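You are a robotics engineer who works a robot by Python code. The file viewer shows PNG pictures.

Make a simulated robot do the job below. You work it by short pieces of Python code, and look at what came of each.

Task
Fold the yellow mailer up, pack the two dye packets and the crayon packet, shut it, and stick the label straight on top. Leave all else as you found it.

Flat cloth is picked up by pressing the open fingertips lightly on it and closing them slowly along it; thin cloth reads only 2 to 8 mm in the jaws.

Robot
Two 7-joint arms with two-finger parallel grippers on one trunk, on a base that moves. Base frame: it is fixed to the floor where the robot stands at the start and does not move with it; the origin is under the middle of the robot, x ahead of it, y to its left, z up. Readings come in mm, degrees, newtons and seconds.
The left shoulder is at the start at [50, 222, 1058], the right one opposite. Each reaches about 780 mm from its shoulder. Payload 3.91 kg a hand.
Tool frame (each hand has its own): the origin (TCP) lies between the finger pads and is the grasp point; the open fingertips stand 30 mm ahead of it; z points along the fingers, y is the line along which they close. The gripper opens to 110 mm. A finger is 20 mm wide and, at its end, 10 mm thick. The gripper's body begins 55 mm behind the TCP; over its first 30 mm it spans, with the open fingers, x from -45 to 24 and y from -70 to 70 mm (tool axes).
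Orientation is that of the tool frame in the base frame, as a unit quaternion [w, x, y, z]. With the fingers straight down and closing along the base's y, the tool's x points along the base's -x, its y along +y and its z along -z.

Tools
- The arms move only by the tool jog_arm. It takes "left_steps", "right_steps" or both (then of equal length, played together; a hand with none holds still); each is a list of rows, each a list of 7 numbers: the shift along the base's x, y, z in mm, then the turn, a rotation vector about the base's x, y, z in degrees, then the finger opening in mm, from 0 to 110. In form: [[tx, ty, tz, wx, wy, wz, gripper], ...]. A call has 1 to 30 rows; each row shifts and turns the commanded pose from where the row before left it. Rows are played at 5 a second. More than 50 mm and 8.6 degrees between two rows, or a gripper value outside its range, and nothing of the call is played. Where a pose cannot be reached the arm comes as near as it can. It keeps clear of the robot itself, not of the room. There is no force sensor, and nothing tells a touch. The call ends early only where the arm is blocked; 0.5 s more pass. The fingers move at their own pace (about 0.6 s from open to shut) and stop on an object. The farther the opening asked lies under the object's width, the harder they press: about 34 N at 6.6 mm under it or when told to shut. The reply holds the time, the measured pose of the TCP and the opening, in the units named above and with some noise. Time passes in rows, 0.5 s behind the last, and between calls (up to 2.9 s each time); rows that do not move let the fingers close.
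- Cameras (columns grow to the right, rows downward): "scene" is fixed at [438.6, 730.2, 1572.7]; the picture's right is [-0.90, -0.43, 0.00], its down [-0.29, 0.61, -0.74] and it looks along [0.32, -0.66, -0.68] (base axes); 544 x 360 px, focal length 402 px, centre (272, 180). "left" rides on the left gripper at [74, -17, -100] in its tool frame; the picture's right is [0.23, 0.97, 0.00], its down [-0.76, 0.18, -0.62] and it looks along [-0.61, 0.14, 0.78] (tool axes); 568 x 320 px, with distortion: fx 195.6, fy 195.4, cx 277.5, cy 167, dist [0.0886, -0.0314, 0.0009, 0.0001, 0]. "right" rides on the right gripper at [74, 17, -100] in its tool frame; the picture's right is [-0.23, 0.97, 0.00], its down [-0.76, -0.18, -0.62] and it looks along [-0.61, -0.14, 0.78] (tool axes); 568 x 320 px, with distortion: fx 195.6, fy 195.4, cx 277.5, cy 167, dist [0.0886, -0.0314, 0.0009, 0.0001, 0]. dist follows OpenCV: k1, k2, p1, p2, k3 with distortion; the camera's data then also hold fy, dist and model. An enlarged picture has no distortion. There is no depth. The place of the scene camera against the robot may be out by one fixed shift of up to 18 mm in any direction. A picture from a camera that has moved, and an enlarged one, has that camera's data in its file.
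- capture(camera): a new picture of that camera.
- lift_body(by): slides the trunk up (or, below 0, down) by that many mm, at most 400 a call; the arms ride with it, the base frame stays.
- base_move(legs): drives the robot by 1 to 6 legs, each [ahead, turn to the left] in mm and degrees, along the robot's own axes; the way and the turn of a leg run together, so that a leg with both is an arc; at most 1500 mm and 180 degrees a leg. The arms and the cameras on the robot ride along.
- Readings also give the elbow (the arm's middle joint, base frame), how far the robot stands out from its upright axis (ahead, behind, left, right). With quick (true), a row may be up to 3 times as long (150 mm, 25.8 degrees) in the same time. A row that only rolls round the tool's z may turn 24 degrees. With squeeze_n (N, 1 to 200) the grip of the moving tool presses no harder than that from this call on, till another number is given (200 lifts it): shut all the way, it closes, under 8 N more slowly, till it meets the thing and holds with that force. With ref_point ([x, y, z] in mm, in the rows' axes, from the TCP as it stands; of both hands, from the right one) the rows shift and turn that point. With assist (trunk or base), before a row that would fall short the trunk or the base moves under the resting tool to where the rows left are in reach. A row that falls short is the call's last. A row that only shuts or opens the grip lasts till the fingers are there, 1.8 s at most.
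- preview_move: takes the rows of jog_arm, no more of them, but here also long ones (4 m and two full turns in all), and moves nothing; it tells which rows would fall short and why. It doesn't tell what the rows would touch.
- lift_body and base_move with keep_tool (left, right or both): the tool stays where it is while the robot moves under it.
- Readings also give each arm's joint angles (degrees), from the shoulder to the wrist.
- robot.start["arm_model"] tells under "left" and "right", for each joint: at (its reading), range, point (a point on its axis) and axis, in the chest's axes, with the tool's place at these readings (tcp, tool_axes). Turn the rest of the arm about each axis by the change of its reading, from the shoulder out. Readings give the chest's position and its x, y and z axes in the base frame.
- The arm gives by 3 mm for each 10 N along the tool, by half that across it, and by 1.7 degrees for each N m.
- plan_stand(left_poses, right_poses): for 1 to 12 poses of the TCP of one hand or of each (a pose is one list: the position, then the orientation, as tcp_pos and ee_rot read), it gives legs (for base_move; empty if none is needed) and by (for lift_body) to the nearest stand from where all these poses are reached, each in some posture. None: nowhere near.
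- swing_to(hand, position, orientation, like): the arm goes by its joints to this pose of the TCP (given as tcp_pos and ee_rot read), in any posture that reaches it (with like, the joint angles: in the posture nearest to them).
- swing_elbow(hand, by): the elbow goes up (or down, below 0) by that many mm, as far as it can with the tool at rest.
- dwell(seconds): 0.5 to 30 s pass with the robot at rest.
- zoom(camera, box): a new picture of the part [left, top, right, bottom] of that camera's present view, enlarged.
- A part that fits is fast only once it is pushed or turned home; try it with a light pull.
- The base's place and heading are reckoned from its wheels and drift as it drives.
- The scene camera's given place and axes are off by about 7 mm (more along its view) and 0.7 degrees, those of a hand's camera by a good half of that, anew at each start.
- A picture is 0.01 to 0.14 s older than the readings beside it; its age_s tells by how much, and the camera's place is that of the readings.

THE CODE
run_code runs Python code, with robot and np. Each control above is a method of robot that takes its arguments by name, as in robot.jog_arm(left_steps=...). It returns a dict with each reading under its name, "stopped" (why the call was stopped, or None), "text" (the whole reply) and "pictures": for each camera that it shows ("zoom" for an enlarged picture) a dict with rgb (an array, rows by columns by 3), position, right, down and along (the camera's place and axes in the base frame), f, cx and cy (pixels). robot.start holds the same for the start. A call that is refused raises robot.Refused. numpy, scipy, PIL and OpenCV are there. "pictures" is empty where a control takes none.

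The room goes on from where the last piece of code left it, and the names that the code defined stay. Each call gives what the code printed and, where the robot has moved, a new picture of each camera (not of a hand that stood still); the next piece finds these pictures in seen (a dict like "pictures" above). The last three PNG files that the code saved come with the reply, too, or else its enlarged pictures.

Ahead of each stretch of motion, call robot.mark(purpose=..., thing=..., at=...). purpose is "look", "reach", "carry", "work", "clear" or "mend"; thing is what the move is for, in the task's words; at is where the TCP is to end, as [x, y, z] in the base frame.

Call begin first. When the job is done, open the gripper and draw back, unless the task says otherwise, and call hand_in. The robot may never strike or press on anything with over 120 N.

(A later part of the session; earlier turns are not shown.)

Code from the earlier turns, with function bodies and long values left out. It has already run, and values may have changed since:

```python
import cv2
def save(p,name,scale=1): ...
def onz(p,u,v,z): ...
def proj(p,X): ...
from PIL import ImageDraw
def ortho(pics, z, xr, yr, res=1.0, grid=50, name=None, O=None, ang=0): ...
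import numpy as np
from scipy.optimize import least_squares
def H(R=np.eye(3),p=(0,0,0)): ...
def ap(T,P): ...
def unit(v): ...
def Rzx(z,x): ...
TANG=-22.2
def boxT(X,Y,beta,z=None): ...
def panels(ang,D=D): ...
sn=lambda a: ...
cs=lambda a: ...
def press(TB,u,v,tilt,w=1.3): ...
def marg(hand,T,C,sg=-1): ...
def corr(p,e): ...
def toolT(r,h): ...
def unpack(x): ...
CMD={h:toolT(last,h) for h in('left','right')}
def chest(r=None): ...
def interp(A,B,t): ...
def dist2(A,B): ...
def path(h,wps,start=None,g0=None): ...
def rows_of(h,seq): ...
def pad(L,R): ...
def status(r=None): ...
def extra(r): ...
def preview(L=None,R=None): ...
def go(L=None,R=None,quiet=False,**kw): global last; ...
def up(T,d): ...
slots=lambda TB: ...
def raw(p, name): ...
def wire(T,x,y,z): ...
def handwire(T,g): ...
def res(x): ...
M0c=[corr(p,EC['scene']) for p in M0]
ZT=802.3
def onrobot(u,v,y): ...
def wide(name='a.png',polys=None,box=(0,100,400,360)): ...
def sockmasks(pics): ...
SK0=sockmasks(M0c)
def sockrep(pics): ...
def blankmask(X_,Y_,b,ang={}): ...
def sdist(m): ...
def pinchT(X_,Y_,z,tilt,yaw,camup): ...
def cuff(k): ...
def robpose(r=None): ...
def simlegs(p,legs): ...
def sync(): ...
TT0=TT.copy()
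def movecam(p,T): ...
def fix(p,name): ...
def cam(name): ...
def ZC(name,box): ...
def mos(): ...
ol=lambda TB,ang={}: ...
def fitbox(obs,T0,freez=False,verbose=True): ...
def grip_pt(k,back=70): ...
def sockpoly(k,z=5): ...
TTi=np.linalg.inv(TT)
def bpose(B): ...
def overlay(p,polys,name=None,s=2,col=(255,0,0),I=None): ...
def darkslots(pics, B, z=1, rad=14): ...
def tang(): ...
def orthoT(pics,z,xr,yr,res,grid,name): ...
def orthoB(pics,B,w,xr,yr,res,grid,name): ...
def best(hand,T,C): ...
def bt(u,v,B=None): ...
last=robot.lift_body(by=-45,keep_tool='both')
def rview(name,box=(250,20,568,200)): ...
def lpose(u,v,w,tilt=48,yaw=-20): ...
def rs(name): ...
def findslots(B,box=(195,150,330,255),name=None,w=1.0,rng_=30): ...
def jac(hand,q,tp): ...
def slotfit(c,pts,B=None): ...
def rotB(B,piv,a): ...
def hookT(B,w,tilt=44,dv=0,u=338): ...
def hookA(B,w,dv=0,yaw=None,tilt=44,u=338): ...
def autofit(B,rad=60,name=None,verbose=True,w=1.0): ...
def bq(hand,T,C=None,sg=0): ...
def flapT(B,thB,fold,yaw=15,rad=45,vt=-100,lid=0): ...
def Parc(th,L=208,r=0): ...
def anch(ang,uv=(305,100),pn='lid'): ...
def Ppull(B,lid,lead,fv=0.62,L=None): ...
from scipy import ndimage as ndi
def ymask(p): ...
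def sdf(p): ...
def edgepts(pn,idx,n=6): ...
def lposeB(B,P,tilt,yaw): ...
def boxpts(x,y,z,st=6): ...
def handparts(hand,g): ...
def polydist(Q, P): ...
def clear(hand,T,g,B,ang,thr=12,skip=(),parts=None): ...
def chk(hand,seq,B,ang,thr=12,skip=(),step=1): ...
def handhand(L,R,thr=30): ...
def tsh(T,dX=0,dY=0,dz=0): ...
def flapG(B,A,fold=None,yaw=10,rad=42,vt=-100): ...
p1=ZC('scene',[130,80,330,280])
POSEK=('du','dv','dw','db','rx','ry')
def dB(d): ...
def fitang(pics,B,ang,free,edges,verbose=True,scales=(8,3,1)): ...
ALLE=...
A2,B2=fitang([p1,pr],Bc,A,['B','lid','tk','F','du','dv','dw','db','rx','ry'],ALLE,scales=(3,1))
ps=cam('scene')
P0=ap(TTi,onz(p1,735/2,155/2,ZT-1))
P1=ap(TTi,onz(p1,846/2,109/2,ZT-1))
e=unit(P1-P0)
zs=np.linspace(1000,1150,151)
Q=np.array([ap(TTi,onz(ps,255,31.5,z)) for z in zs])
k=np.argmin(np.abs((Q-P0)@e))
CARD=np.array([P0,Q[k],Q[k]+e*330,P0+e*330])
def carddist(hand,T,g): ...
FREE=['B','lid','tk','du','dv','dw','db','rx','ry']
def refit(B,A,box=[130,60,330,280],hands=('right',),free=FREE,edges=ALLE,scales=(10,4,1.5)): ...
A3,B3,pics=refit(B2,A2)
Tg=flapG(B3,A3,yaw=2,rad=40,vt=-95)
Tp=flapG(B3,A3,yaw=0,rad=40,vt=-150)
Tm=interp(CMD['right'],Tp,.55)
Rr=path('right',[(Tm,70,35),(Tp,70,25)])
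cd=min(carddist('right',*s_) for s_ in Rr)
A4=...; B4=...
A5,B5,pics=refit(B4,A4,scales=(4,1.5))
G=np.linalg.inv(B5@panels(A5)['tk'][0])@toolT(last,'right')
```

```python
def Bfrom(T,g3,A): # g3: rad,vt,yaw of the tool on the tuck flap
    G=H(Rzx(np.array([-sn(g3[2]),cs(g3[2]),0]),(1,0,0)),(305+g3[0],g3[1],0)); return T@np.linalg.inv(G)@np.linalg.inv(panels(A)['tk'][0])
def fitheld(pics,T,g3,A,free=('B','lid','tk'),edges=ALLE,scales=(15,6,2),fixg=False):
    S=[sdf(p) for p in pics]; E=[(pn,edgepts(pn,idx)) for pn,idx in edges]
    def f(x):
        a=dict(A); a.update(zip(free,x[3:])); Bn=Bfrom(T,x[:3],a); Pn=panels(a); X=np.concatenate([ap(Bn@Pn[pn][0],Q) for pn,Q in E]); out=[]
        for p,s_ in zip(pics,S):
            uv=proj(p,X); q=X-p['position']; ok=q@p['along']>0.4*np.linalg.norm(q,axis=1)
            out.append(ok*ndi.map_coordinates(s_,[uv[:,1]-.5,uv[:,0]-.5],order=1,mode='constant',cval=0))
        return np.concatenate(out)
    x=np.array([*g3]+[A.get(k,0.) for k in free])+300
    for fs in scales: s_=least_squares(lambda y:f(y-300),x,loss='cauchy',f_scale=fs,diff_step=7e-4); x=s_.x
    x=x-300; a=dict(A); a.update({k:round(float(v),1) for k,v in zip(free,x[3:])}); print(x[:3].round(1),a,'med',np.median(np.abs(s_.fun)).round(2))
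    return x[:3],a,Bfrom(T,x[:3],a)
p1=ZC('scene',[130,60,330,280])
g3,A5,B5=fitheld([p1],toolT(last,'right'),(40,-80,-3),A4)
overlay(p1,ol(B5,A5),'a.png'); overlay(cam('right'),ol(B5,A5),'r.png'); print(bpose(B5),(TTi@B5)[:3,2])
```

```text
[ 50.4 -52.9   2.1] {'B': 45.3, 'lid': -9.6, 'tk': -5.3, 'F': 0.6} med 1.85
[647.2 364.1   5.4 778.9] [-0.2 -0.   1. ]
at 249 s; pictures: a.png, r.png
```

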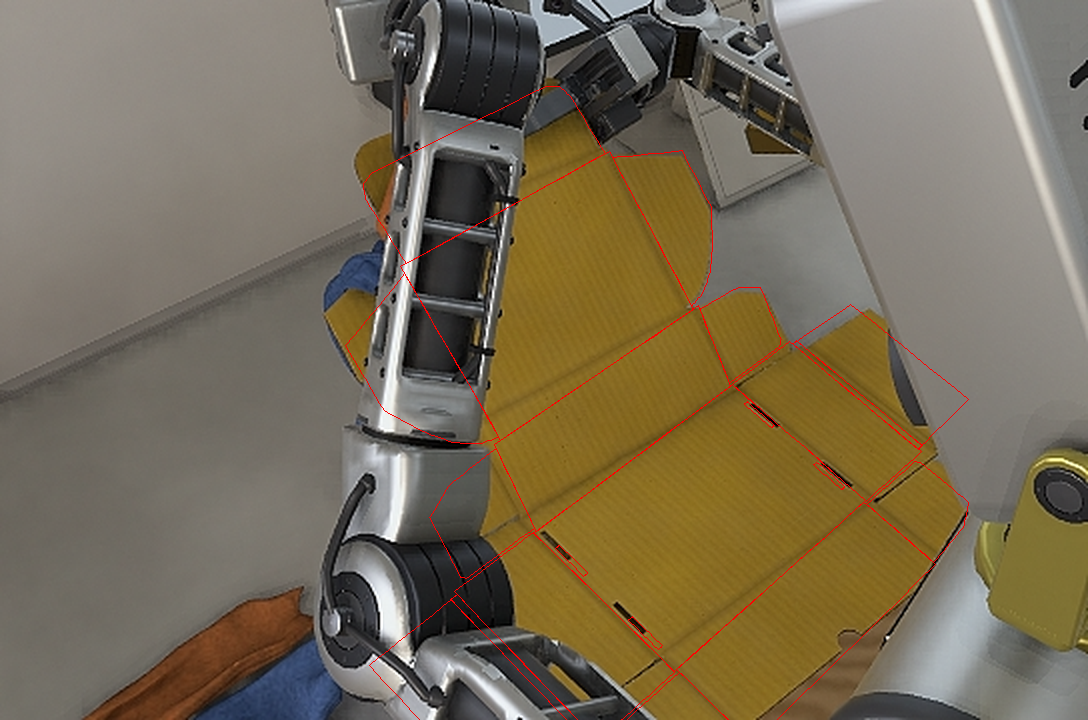

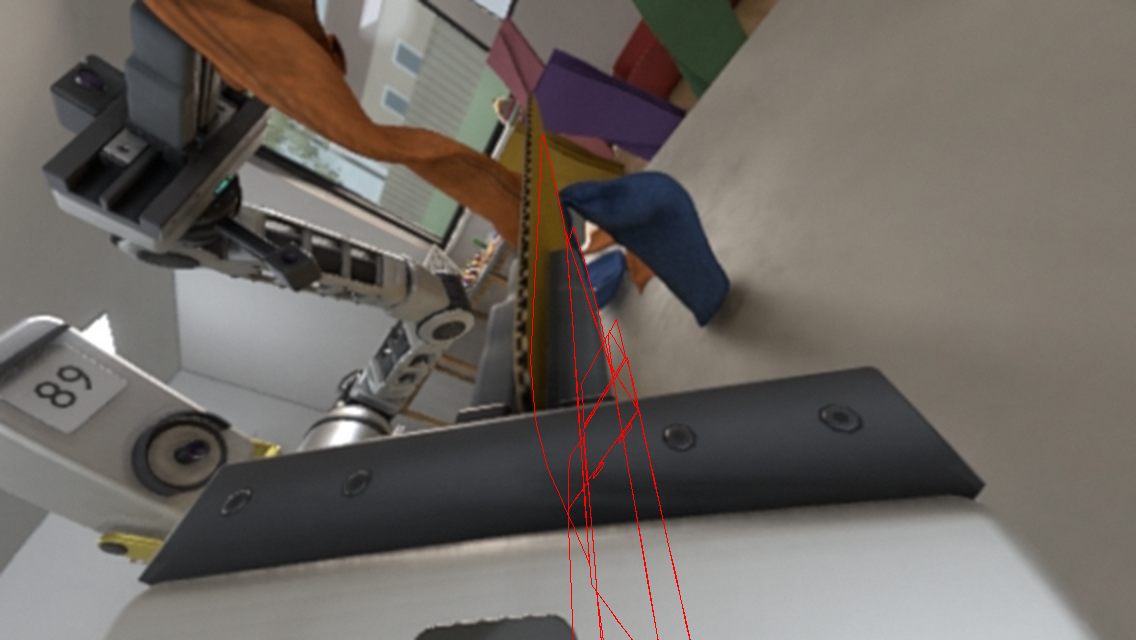

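```python
def fitpts(obs,B,A,free,extra=None,verbose=True):
    # obs: (pic,(px,py) in 2x picture,panel,(u,v))
    def f(x):
        d=dict(zip(free,x)); a=dict(A); a.update({k:v for k,v in d.items() if k not in POSEK}); Bn=B@dB(d); Pn=panels(a)
        o=[proj(p,ap(Bn@Pn[pn][0],(*uv,1)))*2-np.array(px) for p,px,pn,uv in obs]
        return np.concatenate(o+([extra(Bn,a)] if extra else []))
    s_=least_squares(f,[A.get(k,0.) for k in free],loss='soft_l1',f_scale=3); d=dict(zip(free,s_.x)); a=dict(A); a.update({k:round(float(v),1) for k,v in d.items() if k not in POSEK})
    if verbose: print({k:round(float(v),1) for k,v in d.items()},'res',s_.fun.round(0))
    return a,B@dB(d)
Tr=toolT(last,'right')
def ex(Bn,a):
    G=np.linalg.inv(Bn@panels(a)['tk'][0])@Tr; return np.array([G[2,3]*2,G[2,0]*40,G[2,2]*40])
obs=[(p1,(556,546),'base',(40.4,111.5)),(p1,(629,618),'base',(-40.4,111.5)),(p1,(764,414),'base',(40.4,-111.5)),(p1,(835,474),'base',(-40.4,-111.5)),
 (p1,(684,156),'dR',(275.5,-177)),(p1,(325,317),'dL',(275.5,177)),(p1,(357,153),'tk',(369,99)),(p1,(870,310),'iR',(71,-280)),(p1,(763,289),'eBR',(137,-187.5))]
A5,B5=fitpts(obs,B4,A4,FREE,ex)
A5,B5=fitang([p1],B5,A5,FREE,ALLE,True,(1.5,))
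G=np.linalg.inv(B5@panels(A5)['tk'][0])@Tr; print(G.round(2), bpose(B5),(TTi@B5)[:3,2].round(2))
overlay(p1,ol(B5,A5),'a.png'); overlay(cam('right'),ol(B5,A5),'r.png')
```

```text
{'B': 33.2, 'lid': 6.2, 'tk': -0.6, 'du': 2.2, 'dv': -22.3, 'dw': -0.5, 'db': -4.3, 'rx': 1.2, 'ry': -1.5} res [ 1. -1. -1.  0.  1. -1.  0. -0.  0. -6. -0. -2. -0.  6. -1.  2. -0.  1. -0. -2.  1.]
{'B': 29.7, 'lid': 3.3, 'tk': -2.4, 'du': -11.9, 'dv': 8.1, 'dw': 16.4, 'db': 0.7, 'rx': 3.0, 'ry': -1.6} med res 0.91
[[  1.    0.1  -0.1 345.4]
 [  0.1  -0.    1.  -51. ]
 [  0.1  -1.   -0.    0.1]
 [  0.    0.    0.    1. ]] [618.4 389.4   1.7 829. ] [-0.2 -0.1  1. ]
at 249 s; pictures: a.png, r.png
```

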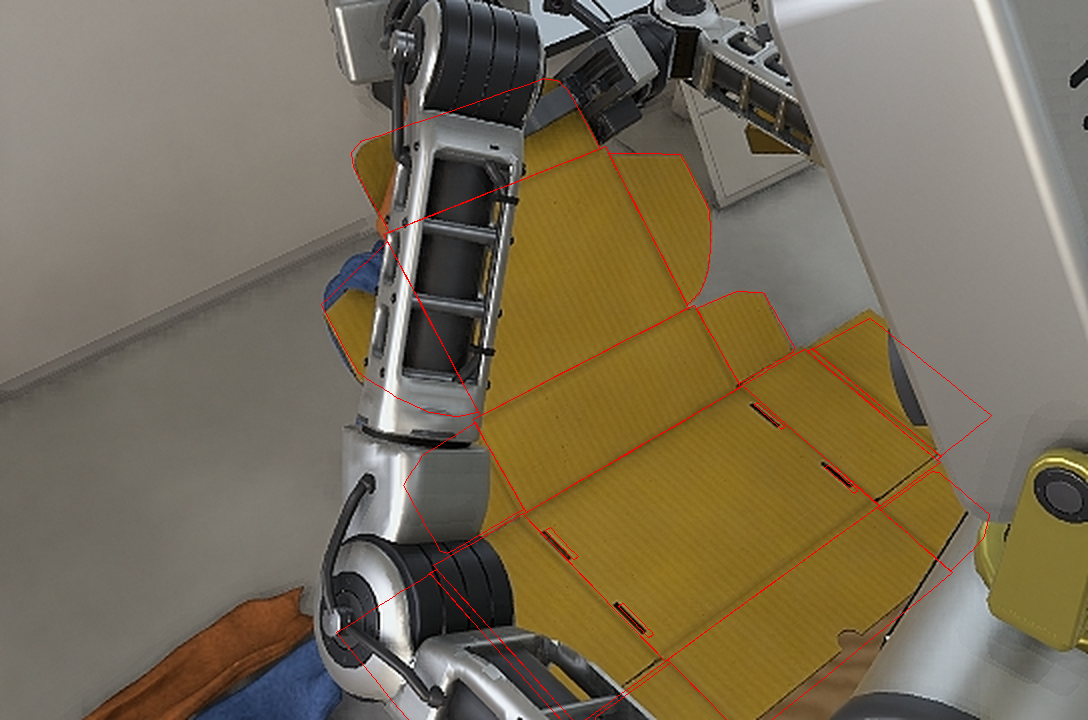

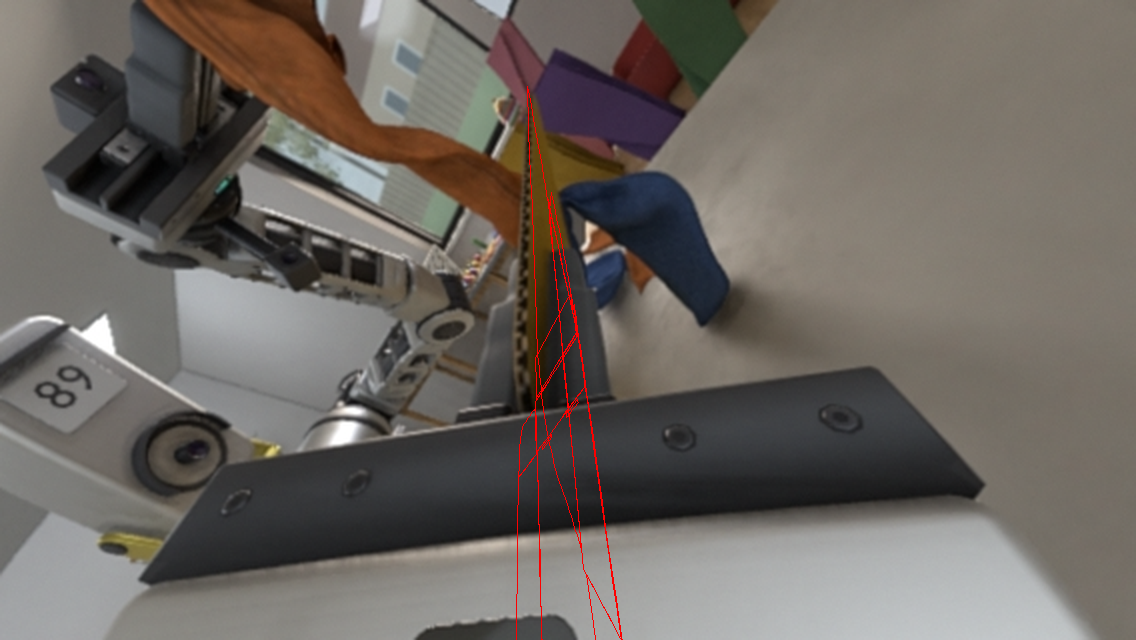

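```python
g3=np.array([40.,-51,5])
def GT(g3): return H(Rzx(np.array([-sn(g3[2]),cs(g3[2]),0]),(1,0,0)),(305+g3[0],g3[1],0))
Bt=boxT(648,395,-3,ZT+1)
def RT(f,th=48,B=None): return (Bt if B is None else B)@panels({'B':th,'tk':f})['tk'][0]@GT(g3)
def LT(f,L,th=48,B=None,tilt=76,yaw=-12):
    B=Bt if B is None else B; a=anch({'B':th},(305,92)); d=cs(15)*np.array([0,1,0])-sn(15)*np.array([cs(th+f),0,sn(th+f)])
    return lposeB(B,a+L*d,tilt,yaw)
print(dist2(CMD['right'],RT(0)))
a=anch({'B':48},(305,92))
Ll=path('left',[(lposeB(Bt,a+200*unit(np.array([-.05,.55,.85])),76,-18),0,35),(lposeB(Bt,a+200*unit(np.array([-.05,.9,.35])),76,-14),0,35),(LT(0,205),0,30)])
Rr=path('right',[(RT(0),0,5,2)]); Ll,Rr,_=pad(Ll,Rr)
for L in(215,224,232,238): Ll.append((LT(0,L),0)); Rr.append((RT(0),0))
for f in np.arange(8,81,8): Ll.append((LT(f,240),0)); Rr.append((RT(f),0))
print(clear('right',RT(80),2,Bt,{'B':48,'tk':80},8,skip=('tk',))); preview(Ll,Rr)
print([bq('left',LT(80,L),sg=-1) for L in(240,275)])
```

```text
(np.float64(16.219934020147242), np.float64(7.96654521866642))
[('body', 'lid', 1), ('body', 'dR', 1), ('hous', 'dR', 6)]
preview 27 rows: every row is in reach
[(25, [102, 28, -122, 77, -10, -16, 122]), (34, [96, 31, -113, 71, -5, -10, 110])]
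at 249 s; pictures: scene
```

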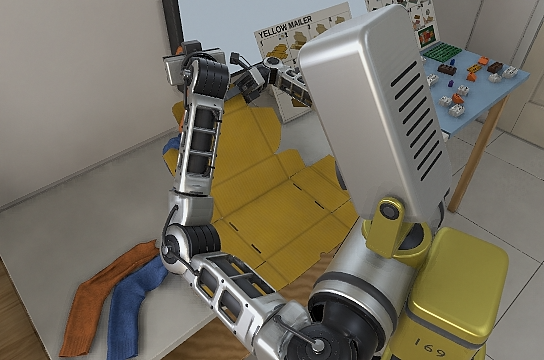

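```python
robot.mark(purpose='mend',thing='fold the tuck flap while drawing the sock along its crease',at=Ll[-2][0][:3,3].tolist())
r=go(Ll[:-1],Rr[:-1])
p1=ZC('scene',[120,60,320,280]); overlay(p1,ol(Bt,{'B':48,'tk':72}),'a.png'); save(cam('right'),'r.png',2); save(cam('left'),'l.png',2)
```

```text
>> left joints allow a turn about the tool's z of: [340.0, -140.0]
>> right joints allow a turn about the tool's z of: [100.0, -270.0]
left tcp [1102.5  316.7  935.2] err [ 0.6 -1.1  1.3] rot err [-0.2  0.  -0.4] grip 2.6 q [49.6, 15.0, -28.3, 78.6, 37.1, -41.1, -2.0]
right tcp [ 918.6  -13.  1005.7] err [ 1.1  1.2 -0.7] rot err [ 0.   0.6 -0.3] grip 2.5 q [49.7, 54.1, -30.0, 80.7, 136.3, -62.8, 85.1]
t 254.9 chest [409.5, 301.7, 1037.8] stopped None
at 256 s; pictures: scene, right, left, a.png, r.png, l.png
```

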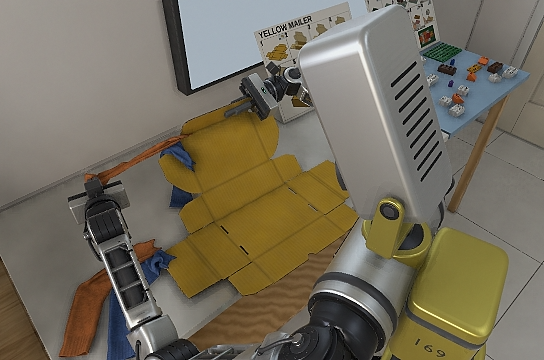

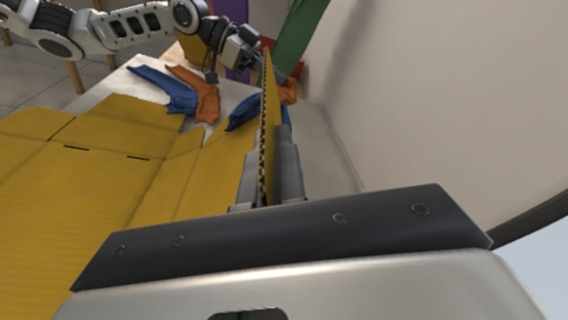

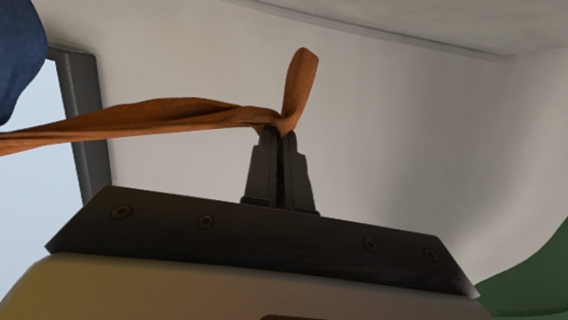

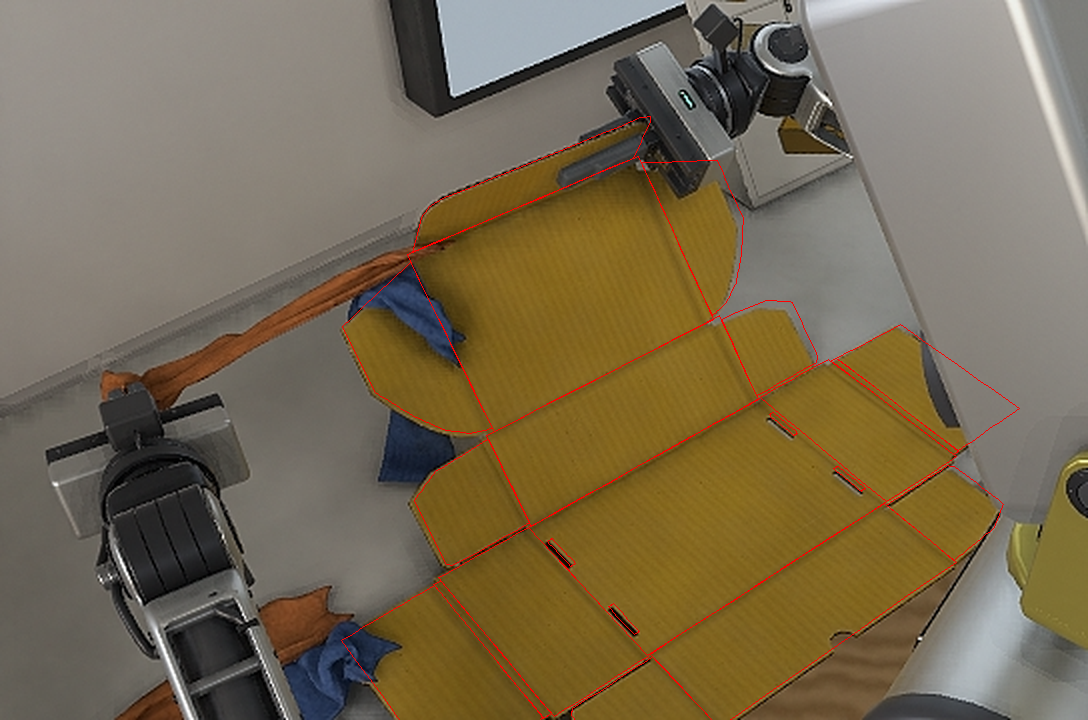

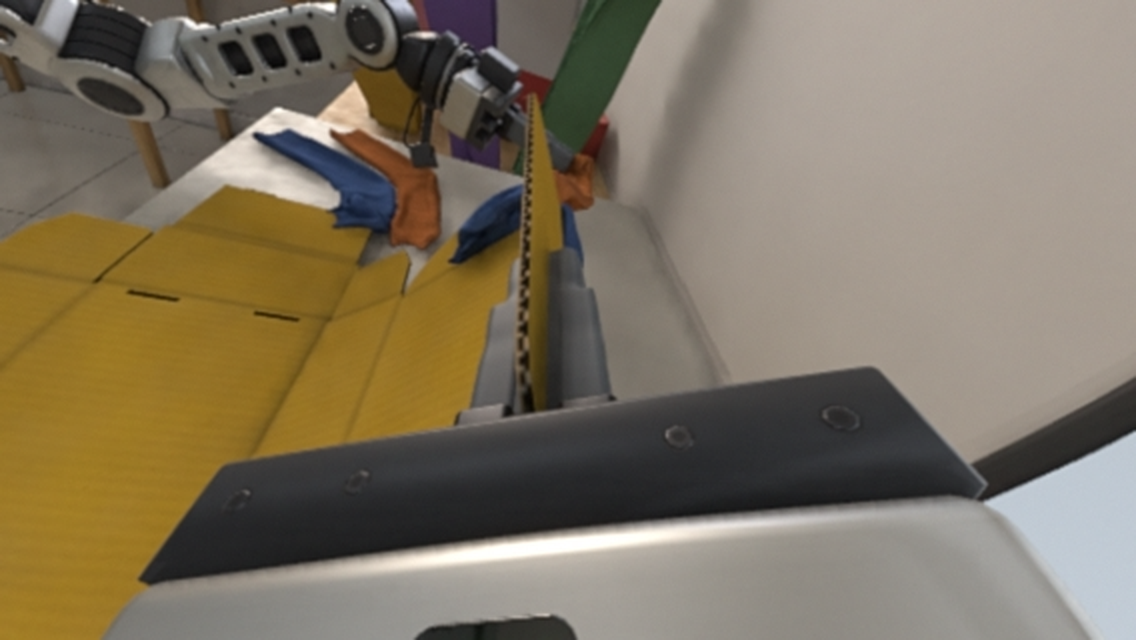

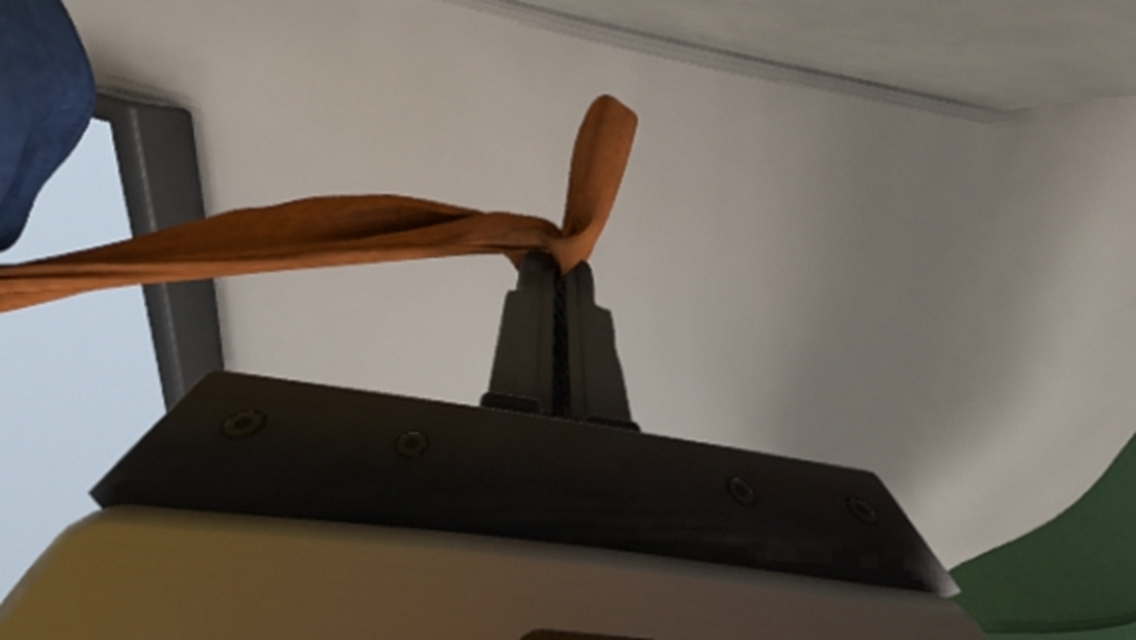

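```python
save(ZC('scene',[165,120,225,180]),'a.png',2)
r=go([(LT(72,L),0) for L in(244,248,252,255,258,260,262)])
save(ZC('scene',[165,120,225,180]),'b.png',2)
```

```text
>> left joints allow a turn about the tool's z of: [340.0, -160.0]
left tcp [1112.8  331.7  931.8] err [-0.7 -4.1  2.8] rot err [-0.6  0.1 -1. ] grip 3.0 q [50.7, 16.7, -28.3, 75.5, 42.9, -39.0, -6.2]
right tcp [ 919.6  -10.2 1003.6] err [ 2.1  4.  -2.8] rot err [-0.3  0.7 -0.3] grip 2.5 q [50.1, 53.9, -30.4, 80.6, 135.9, -62.9, 85.2]
t 257.7 chest [409.5, 301.6, 1037.8] stopped None
at 258 s; pictures: scene, left, a.png, b.png
```

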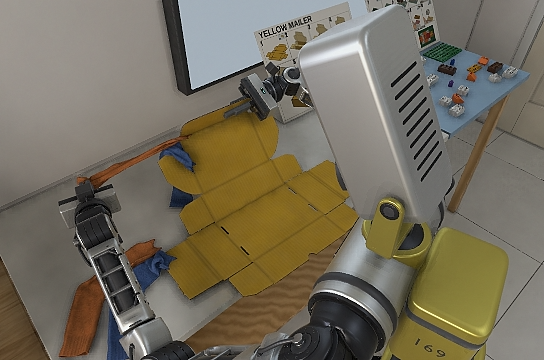

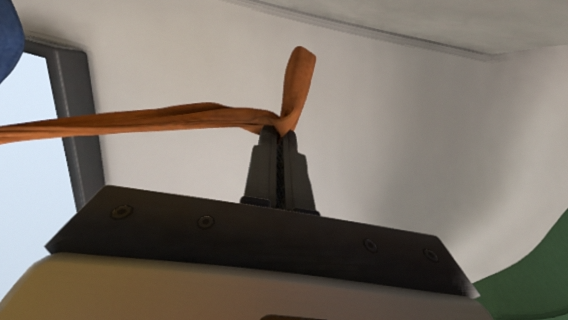

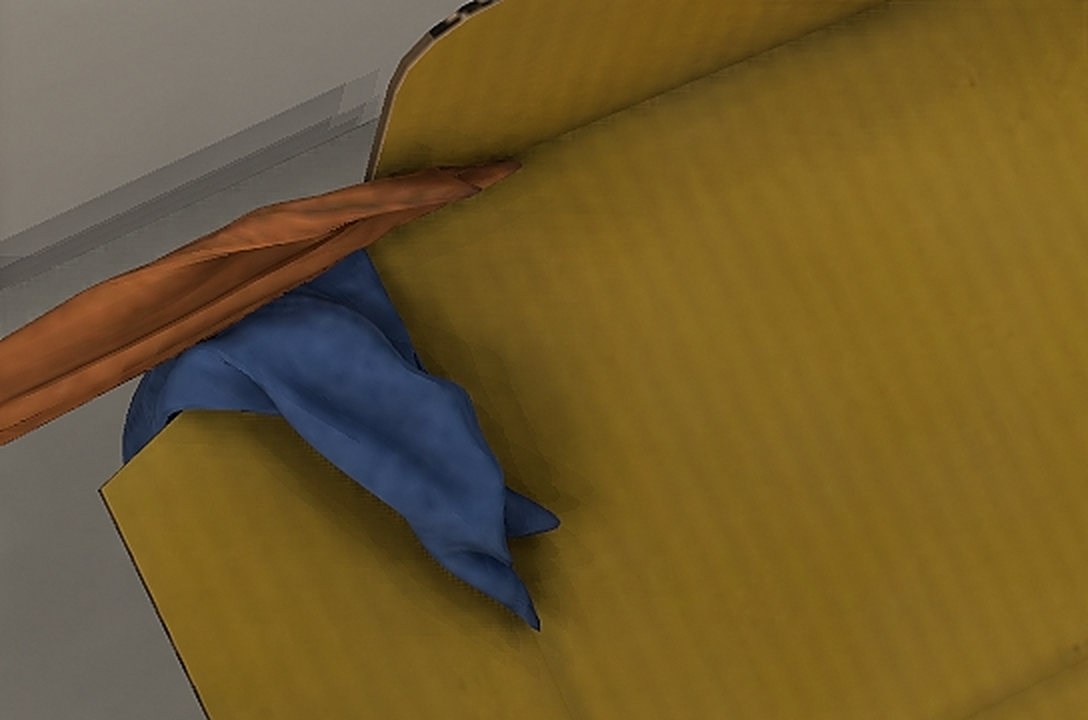

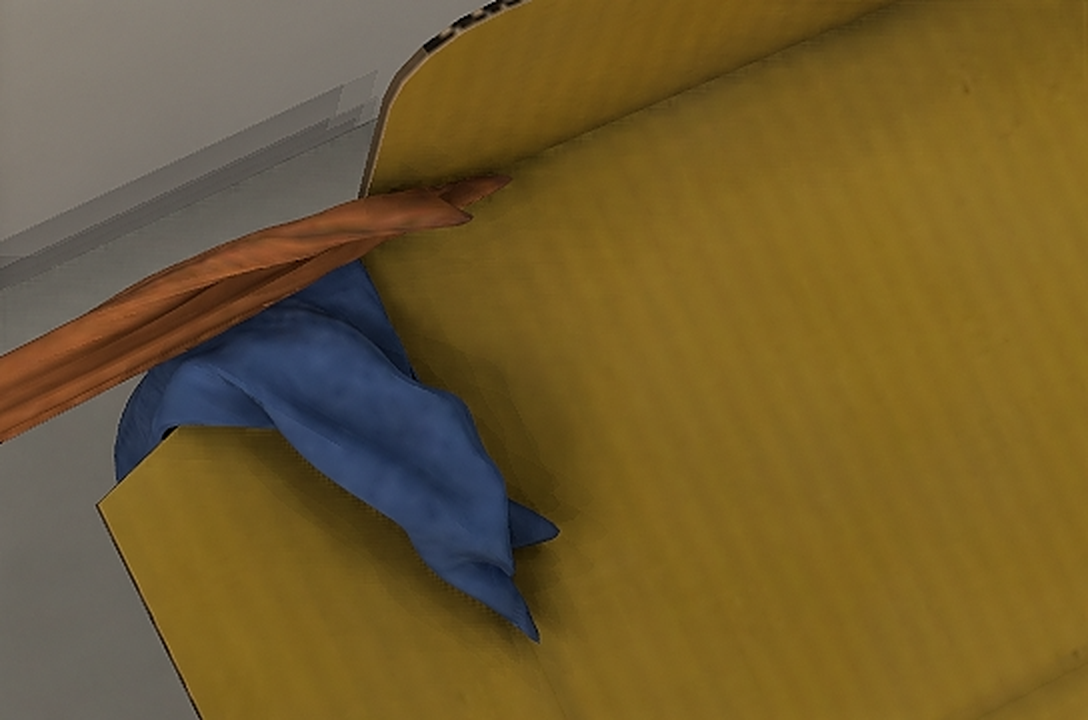

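```python
T0=CMD['right'].copy(); vdir=Bt[:3,1]
def shv(T,d): T=T.copy(); T[:3,3]+=d; return T
r=go(None,[(T0,0)]*2+[(shv(T0,-vdir*k),0) for k in range(5,41,5)],squeeze_n=9)
p1=ZC('scene',[120,60,320,280])
g3n,A6,B6=fitheld([p1],toolT(last,'right'),(40,-95,5),{'B':48,'lid':0,'tk':72},edges=[e for e in ALLE if e[0] not in('iL','F','eFL','eFR')],scales=(4,1.5))
overlay(p1,ol(B6,A6),'a.png'); overlay(cam('right'),ol(B6,A6),'r.png'); print(bpose(B6))
```

```text
>> right joints allow a turn about the tool's z of: [100.0, -260.0]
left tcp [1113.   331.1  931.9] err [-0.5 -4.7  2.9] rot err [-0.5  0.  -0.8] grip 2.5 q [50.8, 16.6, -28.3, 75.3, 42.5, -39.1, -6.1]
right tcp [ 901.7  -46.2 1004.8] err [ 1.4  4.2 -1.6] rot err [0.2 0.1 0.1] grip 5.4 q [47.3, 56.9, -26.7, 78.2, 139.4, -67.8, 82.0]
t 260.2 chest [409.6, 301.6, 1037.8] stopped None
[ 49.6 -82.9   6.8] {'B': -8.6, 'lid': 11.3, 'tk': 75.1} med 1.4
[651.2 394.6  -3.5 765.3]
at 262 s; pictures: scene, right, a.png, r.png
```

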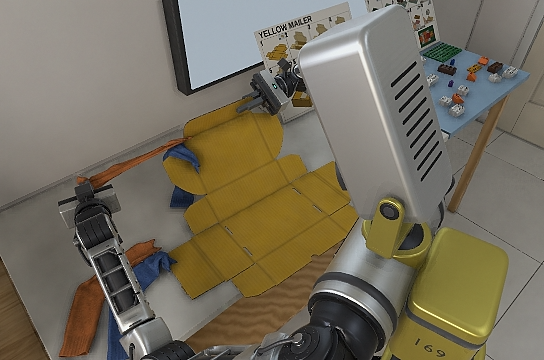

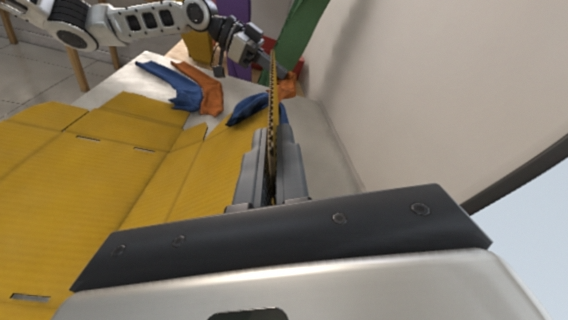

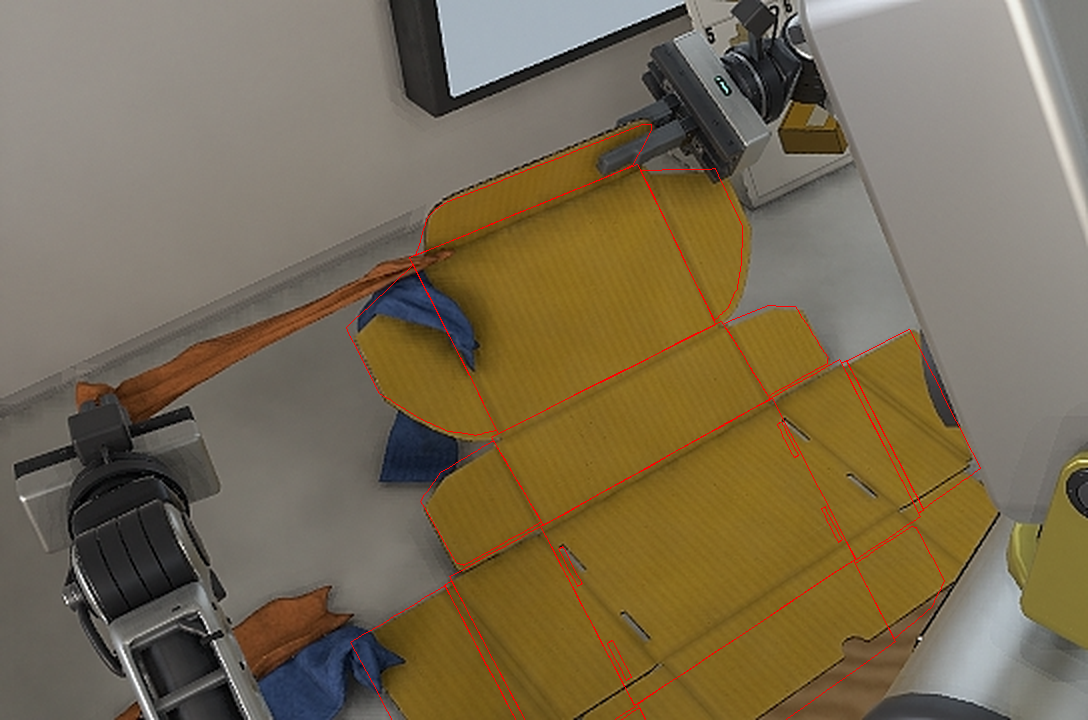

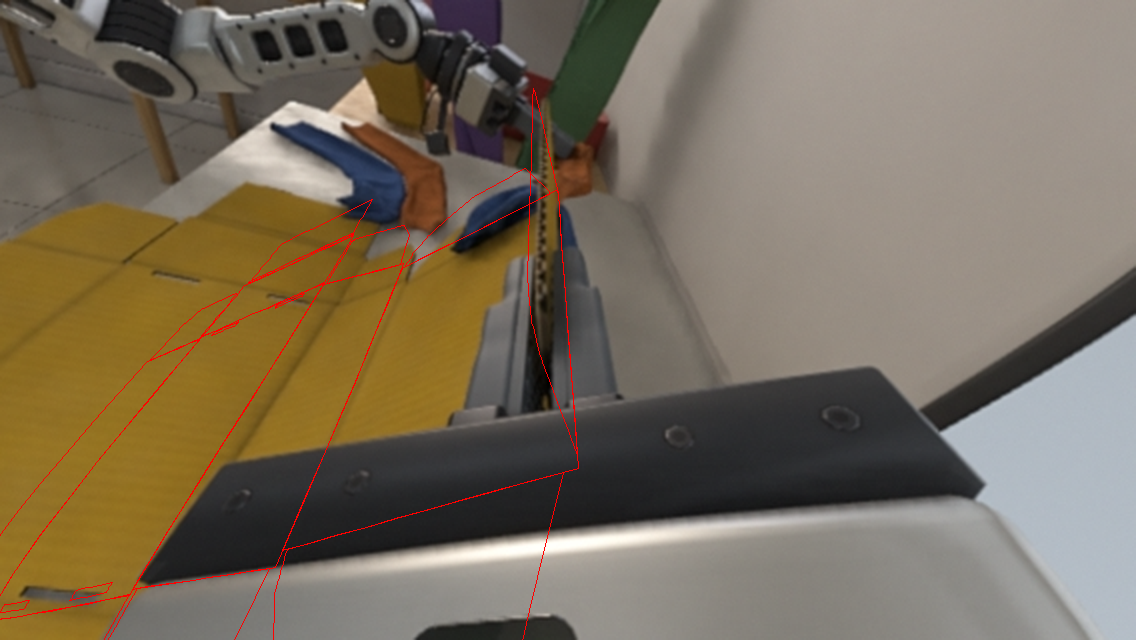

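```python
r=go(None,[(shv(T0,-vdir*k),0) for k in(45,50,54)],quiet=True)
r=go(None,[(CMD['right'],0)]*2,squeeze_n=200)
p1=ZC('scene',[120,60,320,280]); pr=cam('right')
save(p1,'a.png',2); save(pr,'r.png',2)
```

```text
>> right joints allow a turn about the tool's z of: [100.0, -260.0]
>> right joints allow a turn about the tool's z of: [100.0, -260.0]
left tcp [1116.6  335.7  929.8] err [ 3.1 -0.1  0.8] rot err [ 0.1 -0.  -0. ] grip 2.6 q [50.8, 16.7, -28.2, 75.1, 41.5, -39.2, -5.8]
right tcp [ 894.6  -63.9 1006. ] err [ 0.2 -0.9 -0.4] rot err [ 0.4  0.4 -0.2] grip 2.1 q [46.4, 58.6, -25.3, 77.0, 140.7, -69.8, 81.4]
t 266.2 chest [409.5, 301.5, 1037.8] stopped None
at 267 s; pictures: scene, right, left, a.png, r.png
```

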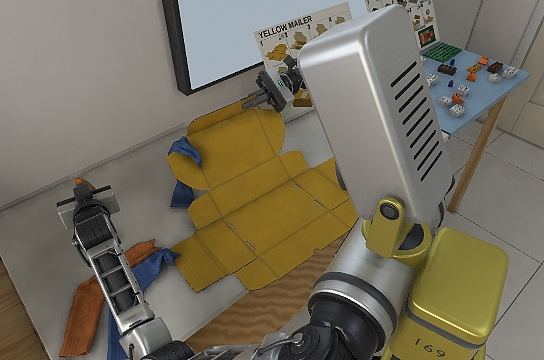

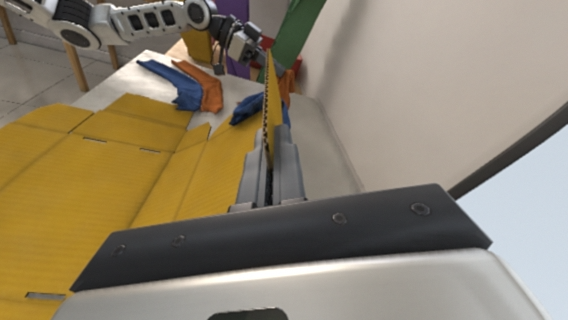

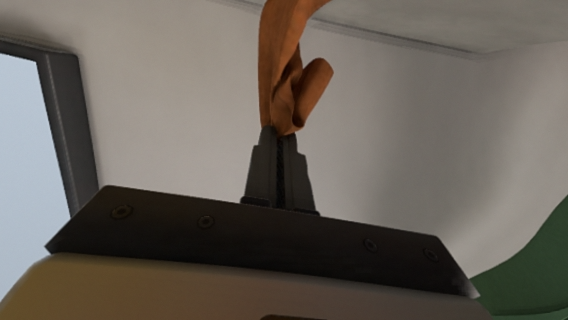

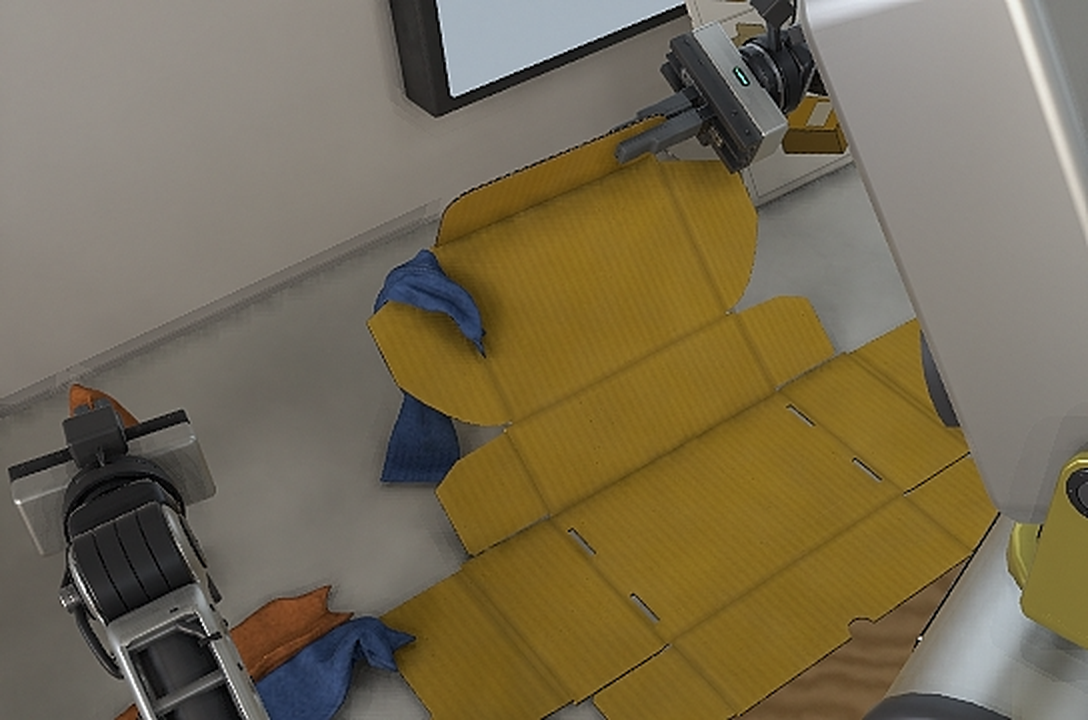

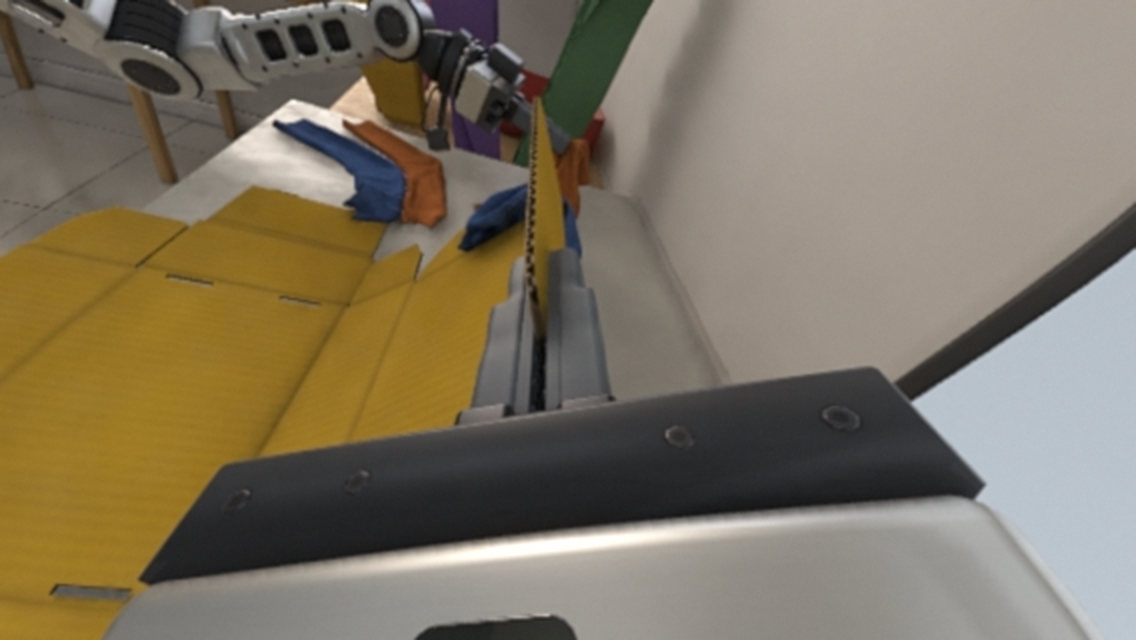

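```python
for k in SK0: print(k[0],k[1],k[2],k[3],k[4].shape)
def topview(pics,name,xr=(500,1150),yr=(350,960),home=True,res=0.8):
    I=orthoT(pics,ZT+4,xr,yr,res,50,None)
    if home:
        d=ImageDraw.Draw(I)
        for k in SK0:
            P=k[4]; m=np.zeros((I.height,I.width),np.uint8); r_=((xr[1]-P[:,0])/res).astype(int);c_=((yr[1]-P[:,1])/res).astype(int); ok=(r_>=0)&(r_<I.height)&(c_>=0)&(c_<I.width); m[r_[ok],c_[ok]]=1
            m=cv2.morphologyEx(m,cv2.MORPH_CLOSE,np.ones((5,5),np.uint8))
            for c in cv2.findContours(m,cv2.RETR_EXTERNAL,cv2.CHAIN_APPROX_NONE)[0]: d.line([tuple(q) for q in c[:,0]],fill=(0,255,0))
    I.save(name); return I
topview(mos(),'a.png')
I=ortho(M0c,ZT+3,(500,1150),(350,960),0.8,50,'b.png',O=TT0[:2,3],ang=TANG)
```

```text
[673.1 779.9] -1.6372144207186068 19273 blue (19273, 2)
[792.  779.6] -1.7456478510763418 19753 orange (19753, 2)
[916.5 790. ] -7.802083162243477 17687 blue (17687, 2)
[1034.   779.8] -4.234404517573637 19037 orange (19037, 2)
at 267 s; pictures: a.png, b.png
```

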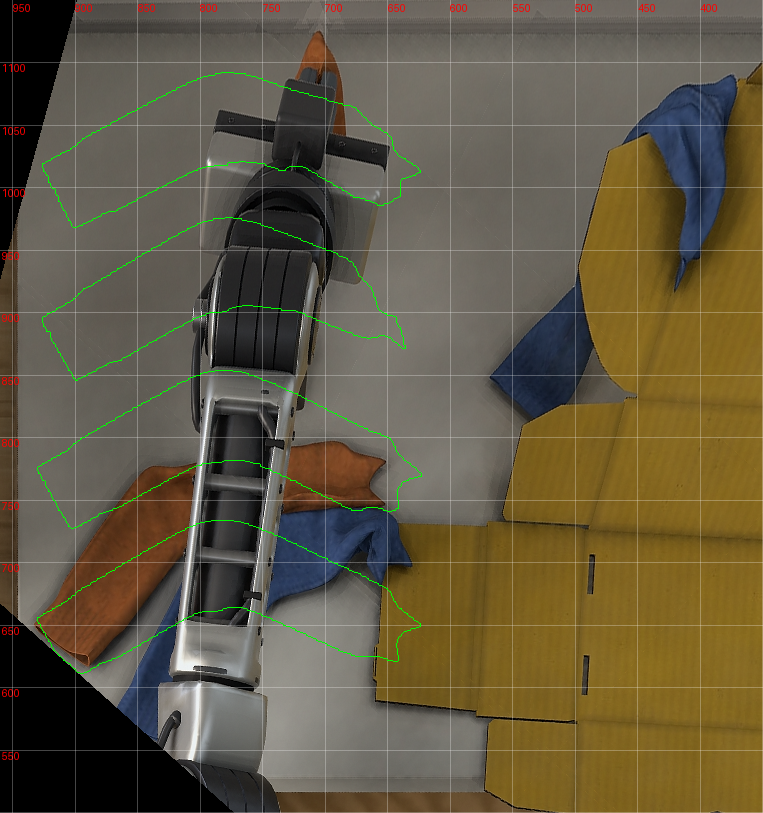

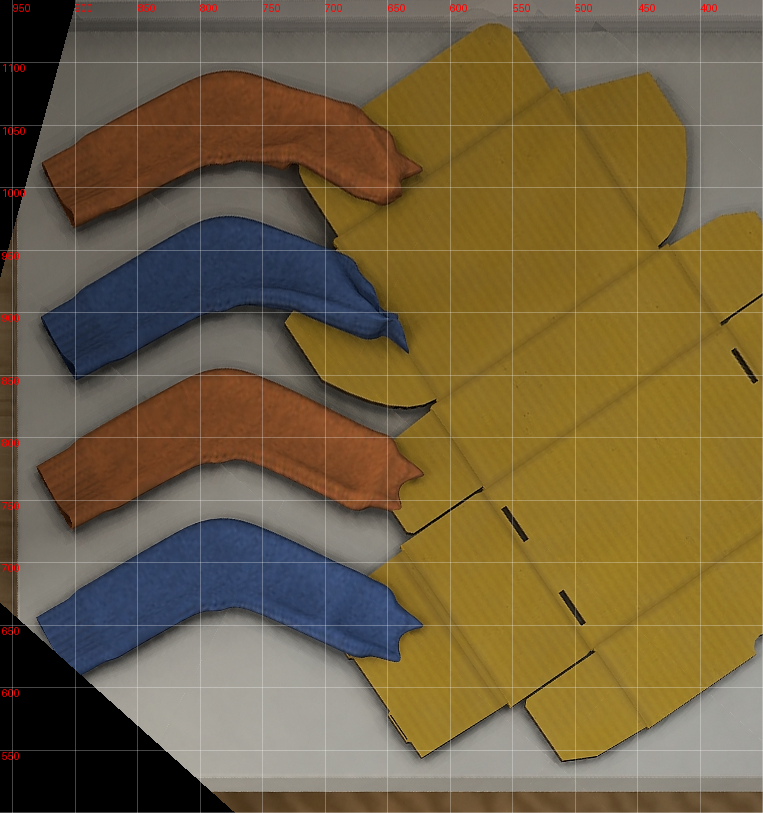

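```python
C=chest(); shL=ap(TTi@C,(50,222.2,0)); print(shL)
print(ap(TTi@CMD['left'],(10,0,30)))
def wd(T,hand='left'): return np.linalg.norm(ap(T,(0,0,-190))-ap(chest(),(50,222.2 if hand=='left' else -222.2,0)))
way=[(975,700,255,78,0),(1003,650,252,78,0),(1018,690,200,78,3),(1025,740,150,78,6),(1020,790,105,76,10),(1000,840,62,70,14),(982,876,36,63,17)]
for X_,Y_,w_,t_,y_ in way:
    T=pinchT(X_,Y_,ZT+w_,t_,y_,False); print(round(wd(T)),bq('left',T,sg=-1),clear('left',T,3,Bt,{'B':48,'tk':72},25))
Ll=path('left',[(pinchT(X_,Y_,ZT+w_,t_,y_,False),0,26) for X_,Y_,w_,t_,y_ in way]); preview(Ll)
```

```text
[ 253.4  659.7 1038.8]
[929.2 725.8 913. ]
515 (33, [111, 19, -114, 65, 40, -26, 79]) []
541 (29, [110, 7, -117, 53, 45, -25, 79]) []
552 (27, [104, 7, -120, 47, 36, -21, 88]) []
563 (31, [95, 9, -114, 40, 26, -19, 89]) []
571 (30, [91, 9, -116, 35, 24, -16, 93]) []
572 (27, [89, 13, -119, 34, 39, -16, 81]) [('cam', 'table', 22)]
576 (25, [89, 14, -121, 30, 68, -17, 55]) [('cam', 'table', 13)]
preview 23 rows: every row is in reach
at 267 s; pictures: scene
```

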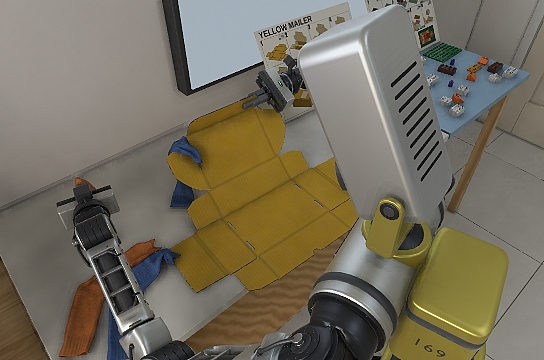

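```python
robot.mark(purpose='mend',thing='lay the far orange sock back where it was',at=pinchT(988,878,ZT+36,63,17,False)[:3,3].tolist())
r=go(path('left',[(pinchT(X_,Y_,ZT+w_,t_,y_,False),0,30) for X_,Y_,w_,t_,y_ in [(975,690,250,78,0),(1008,645,255,78,0)]]))
save(ZC('scene',[0,110,200,290]),'a.png',2); save(cam('right'),'r.png',2)
```

```text
>> left joints allow a turn about the tool's z of: [270.0, -180.0]
left tcp [1154.7  225.1 1074.4] err [ 2.1 -1.3  2.1] rot err [ 0.  -0.3 -0.3] grip 2.6 q [76.0, -6.5, -27.7, 49.0, 10.5, -43.9, 16.6]
right tcp [ 894.7  -63.6 1005.9] err [ 0.3 -0.6 -0.5] rot err [ 0.3  0.2 -0.2] grip 1.9 q [46.3, 58.6, -25.3, 77.0, 140.7, -69.9, 81.3]
t 268.9 chest [409.6, 301.6, 1037.8] stopped None
at 270 s; pictures: scene, left, a.png, r.png
```

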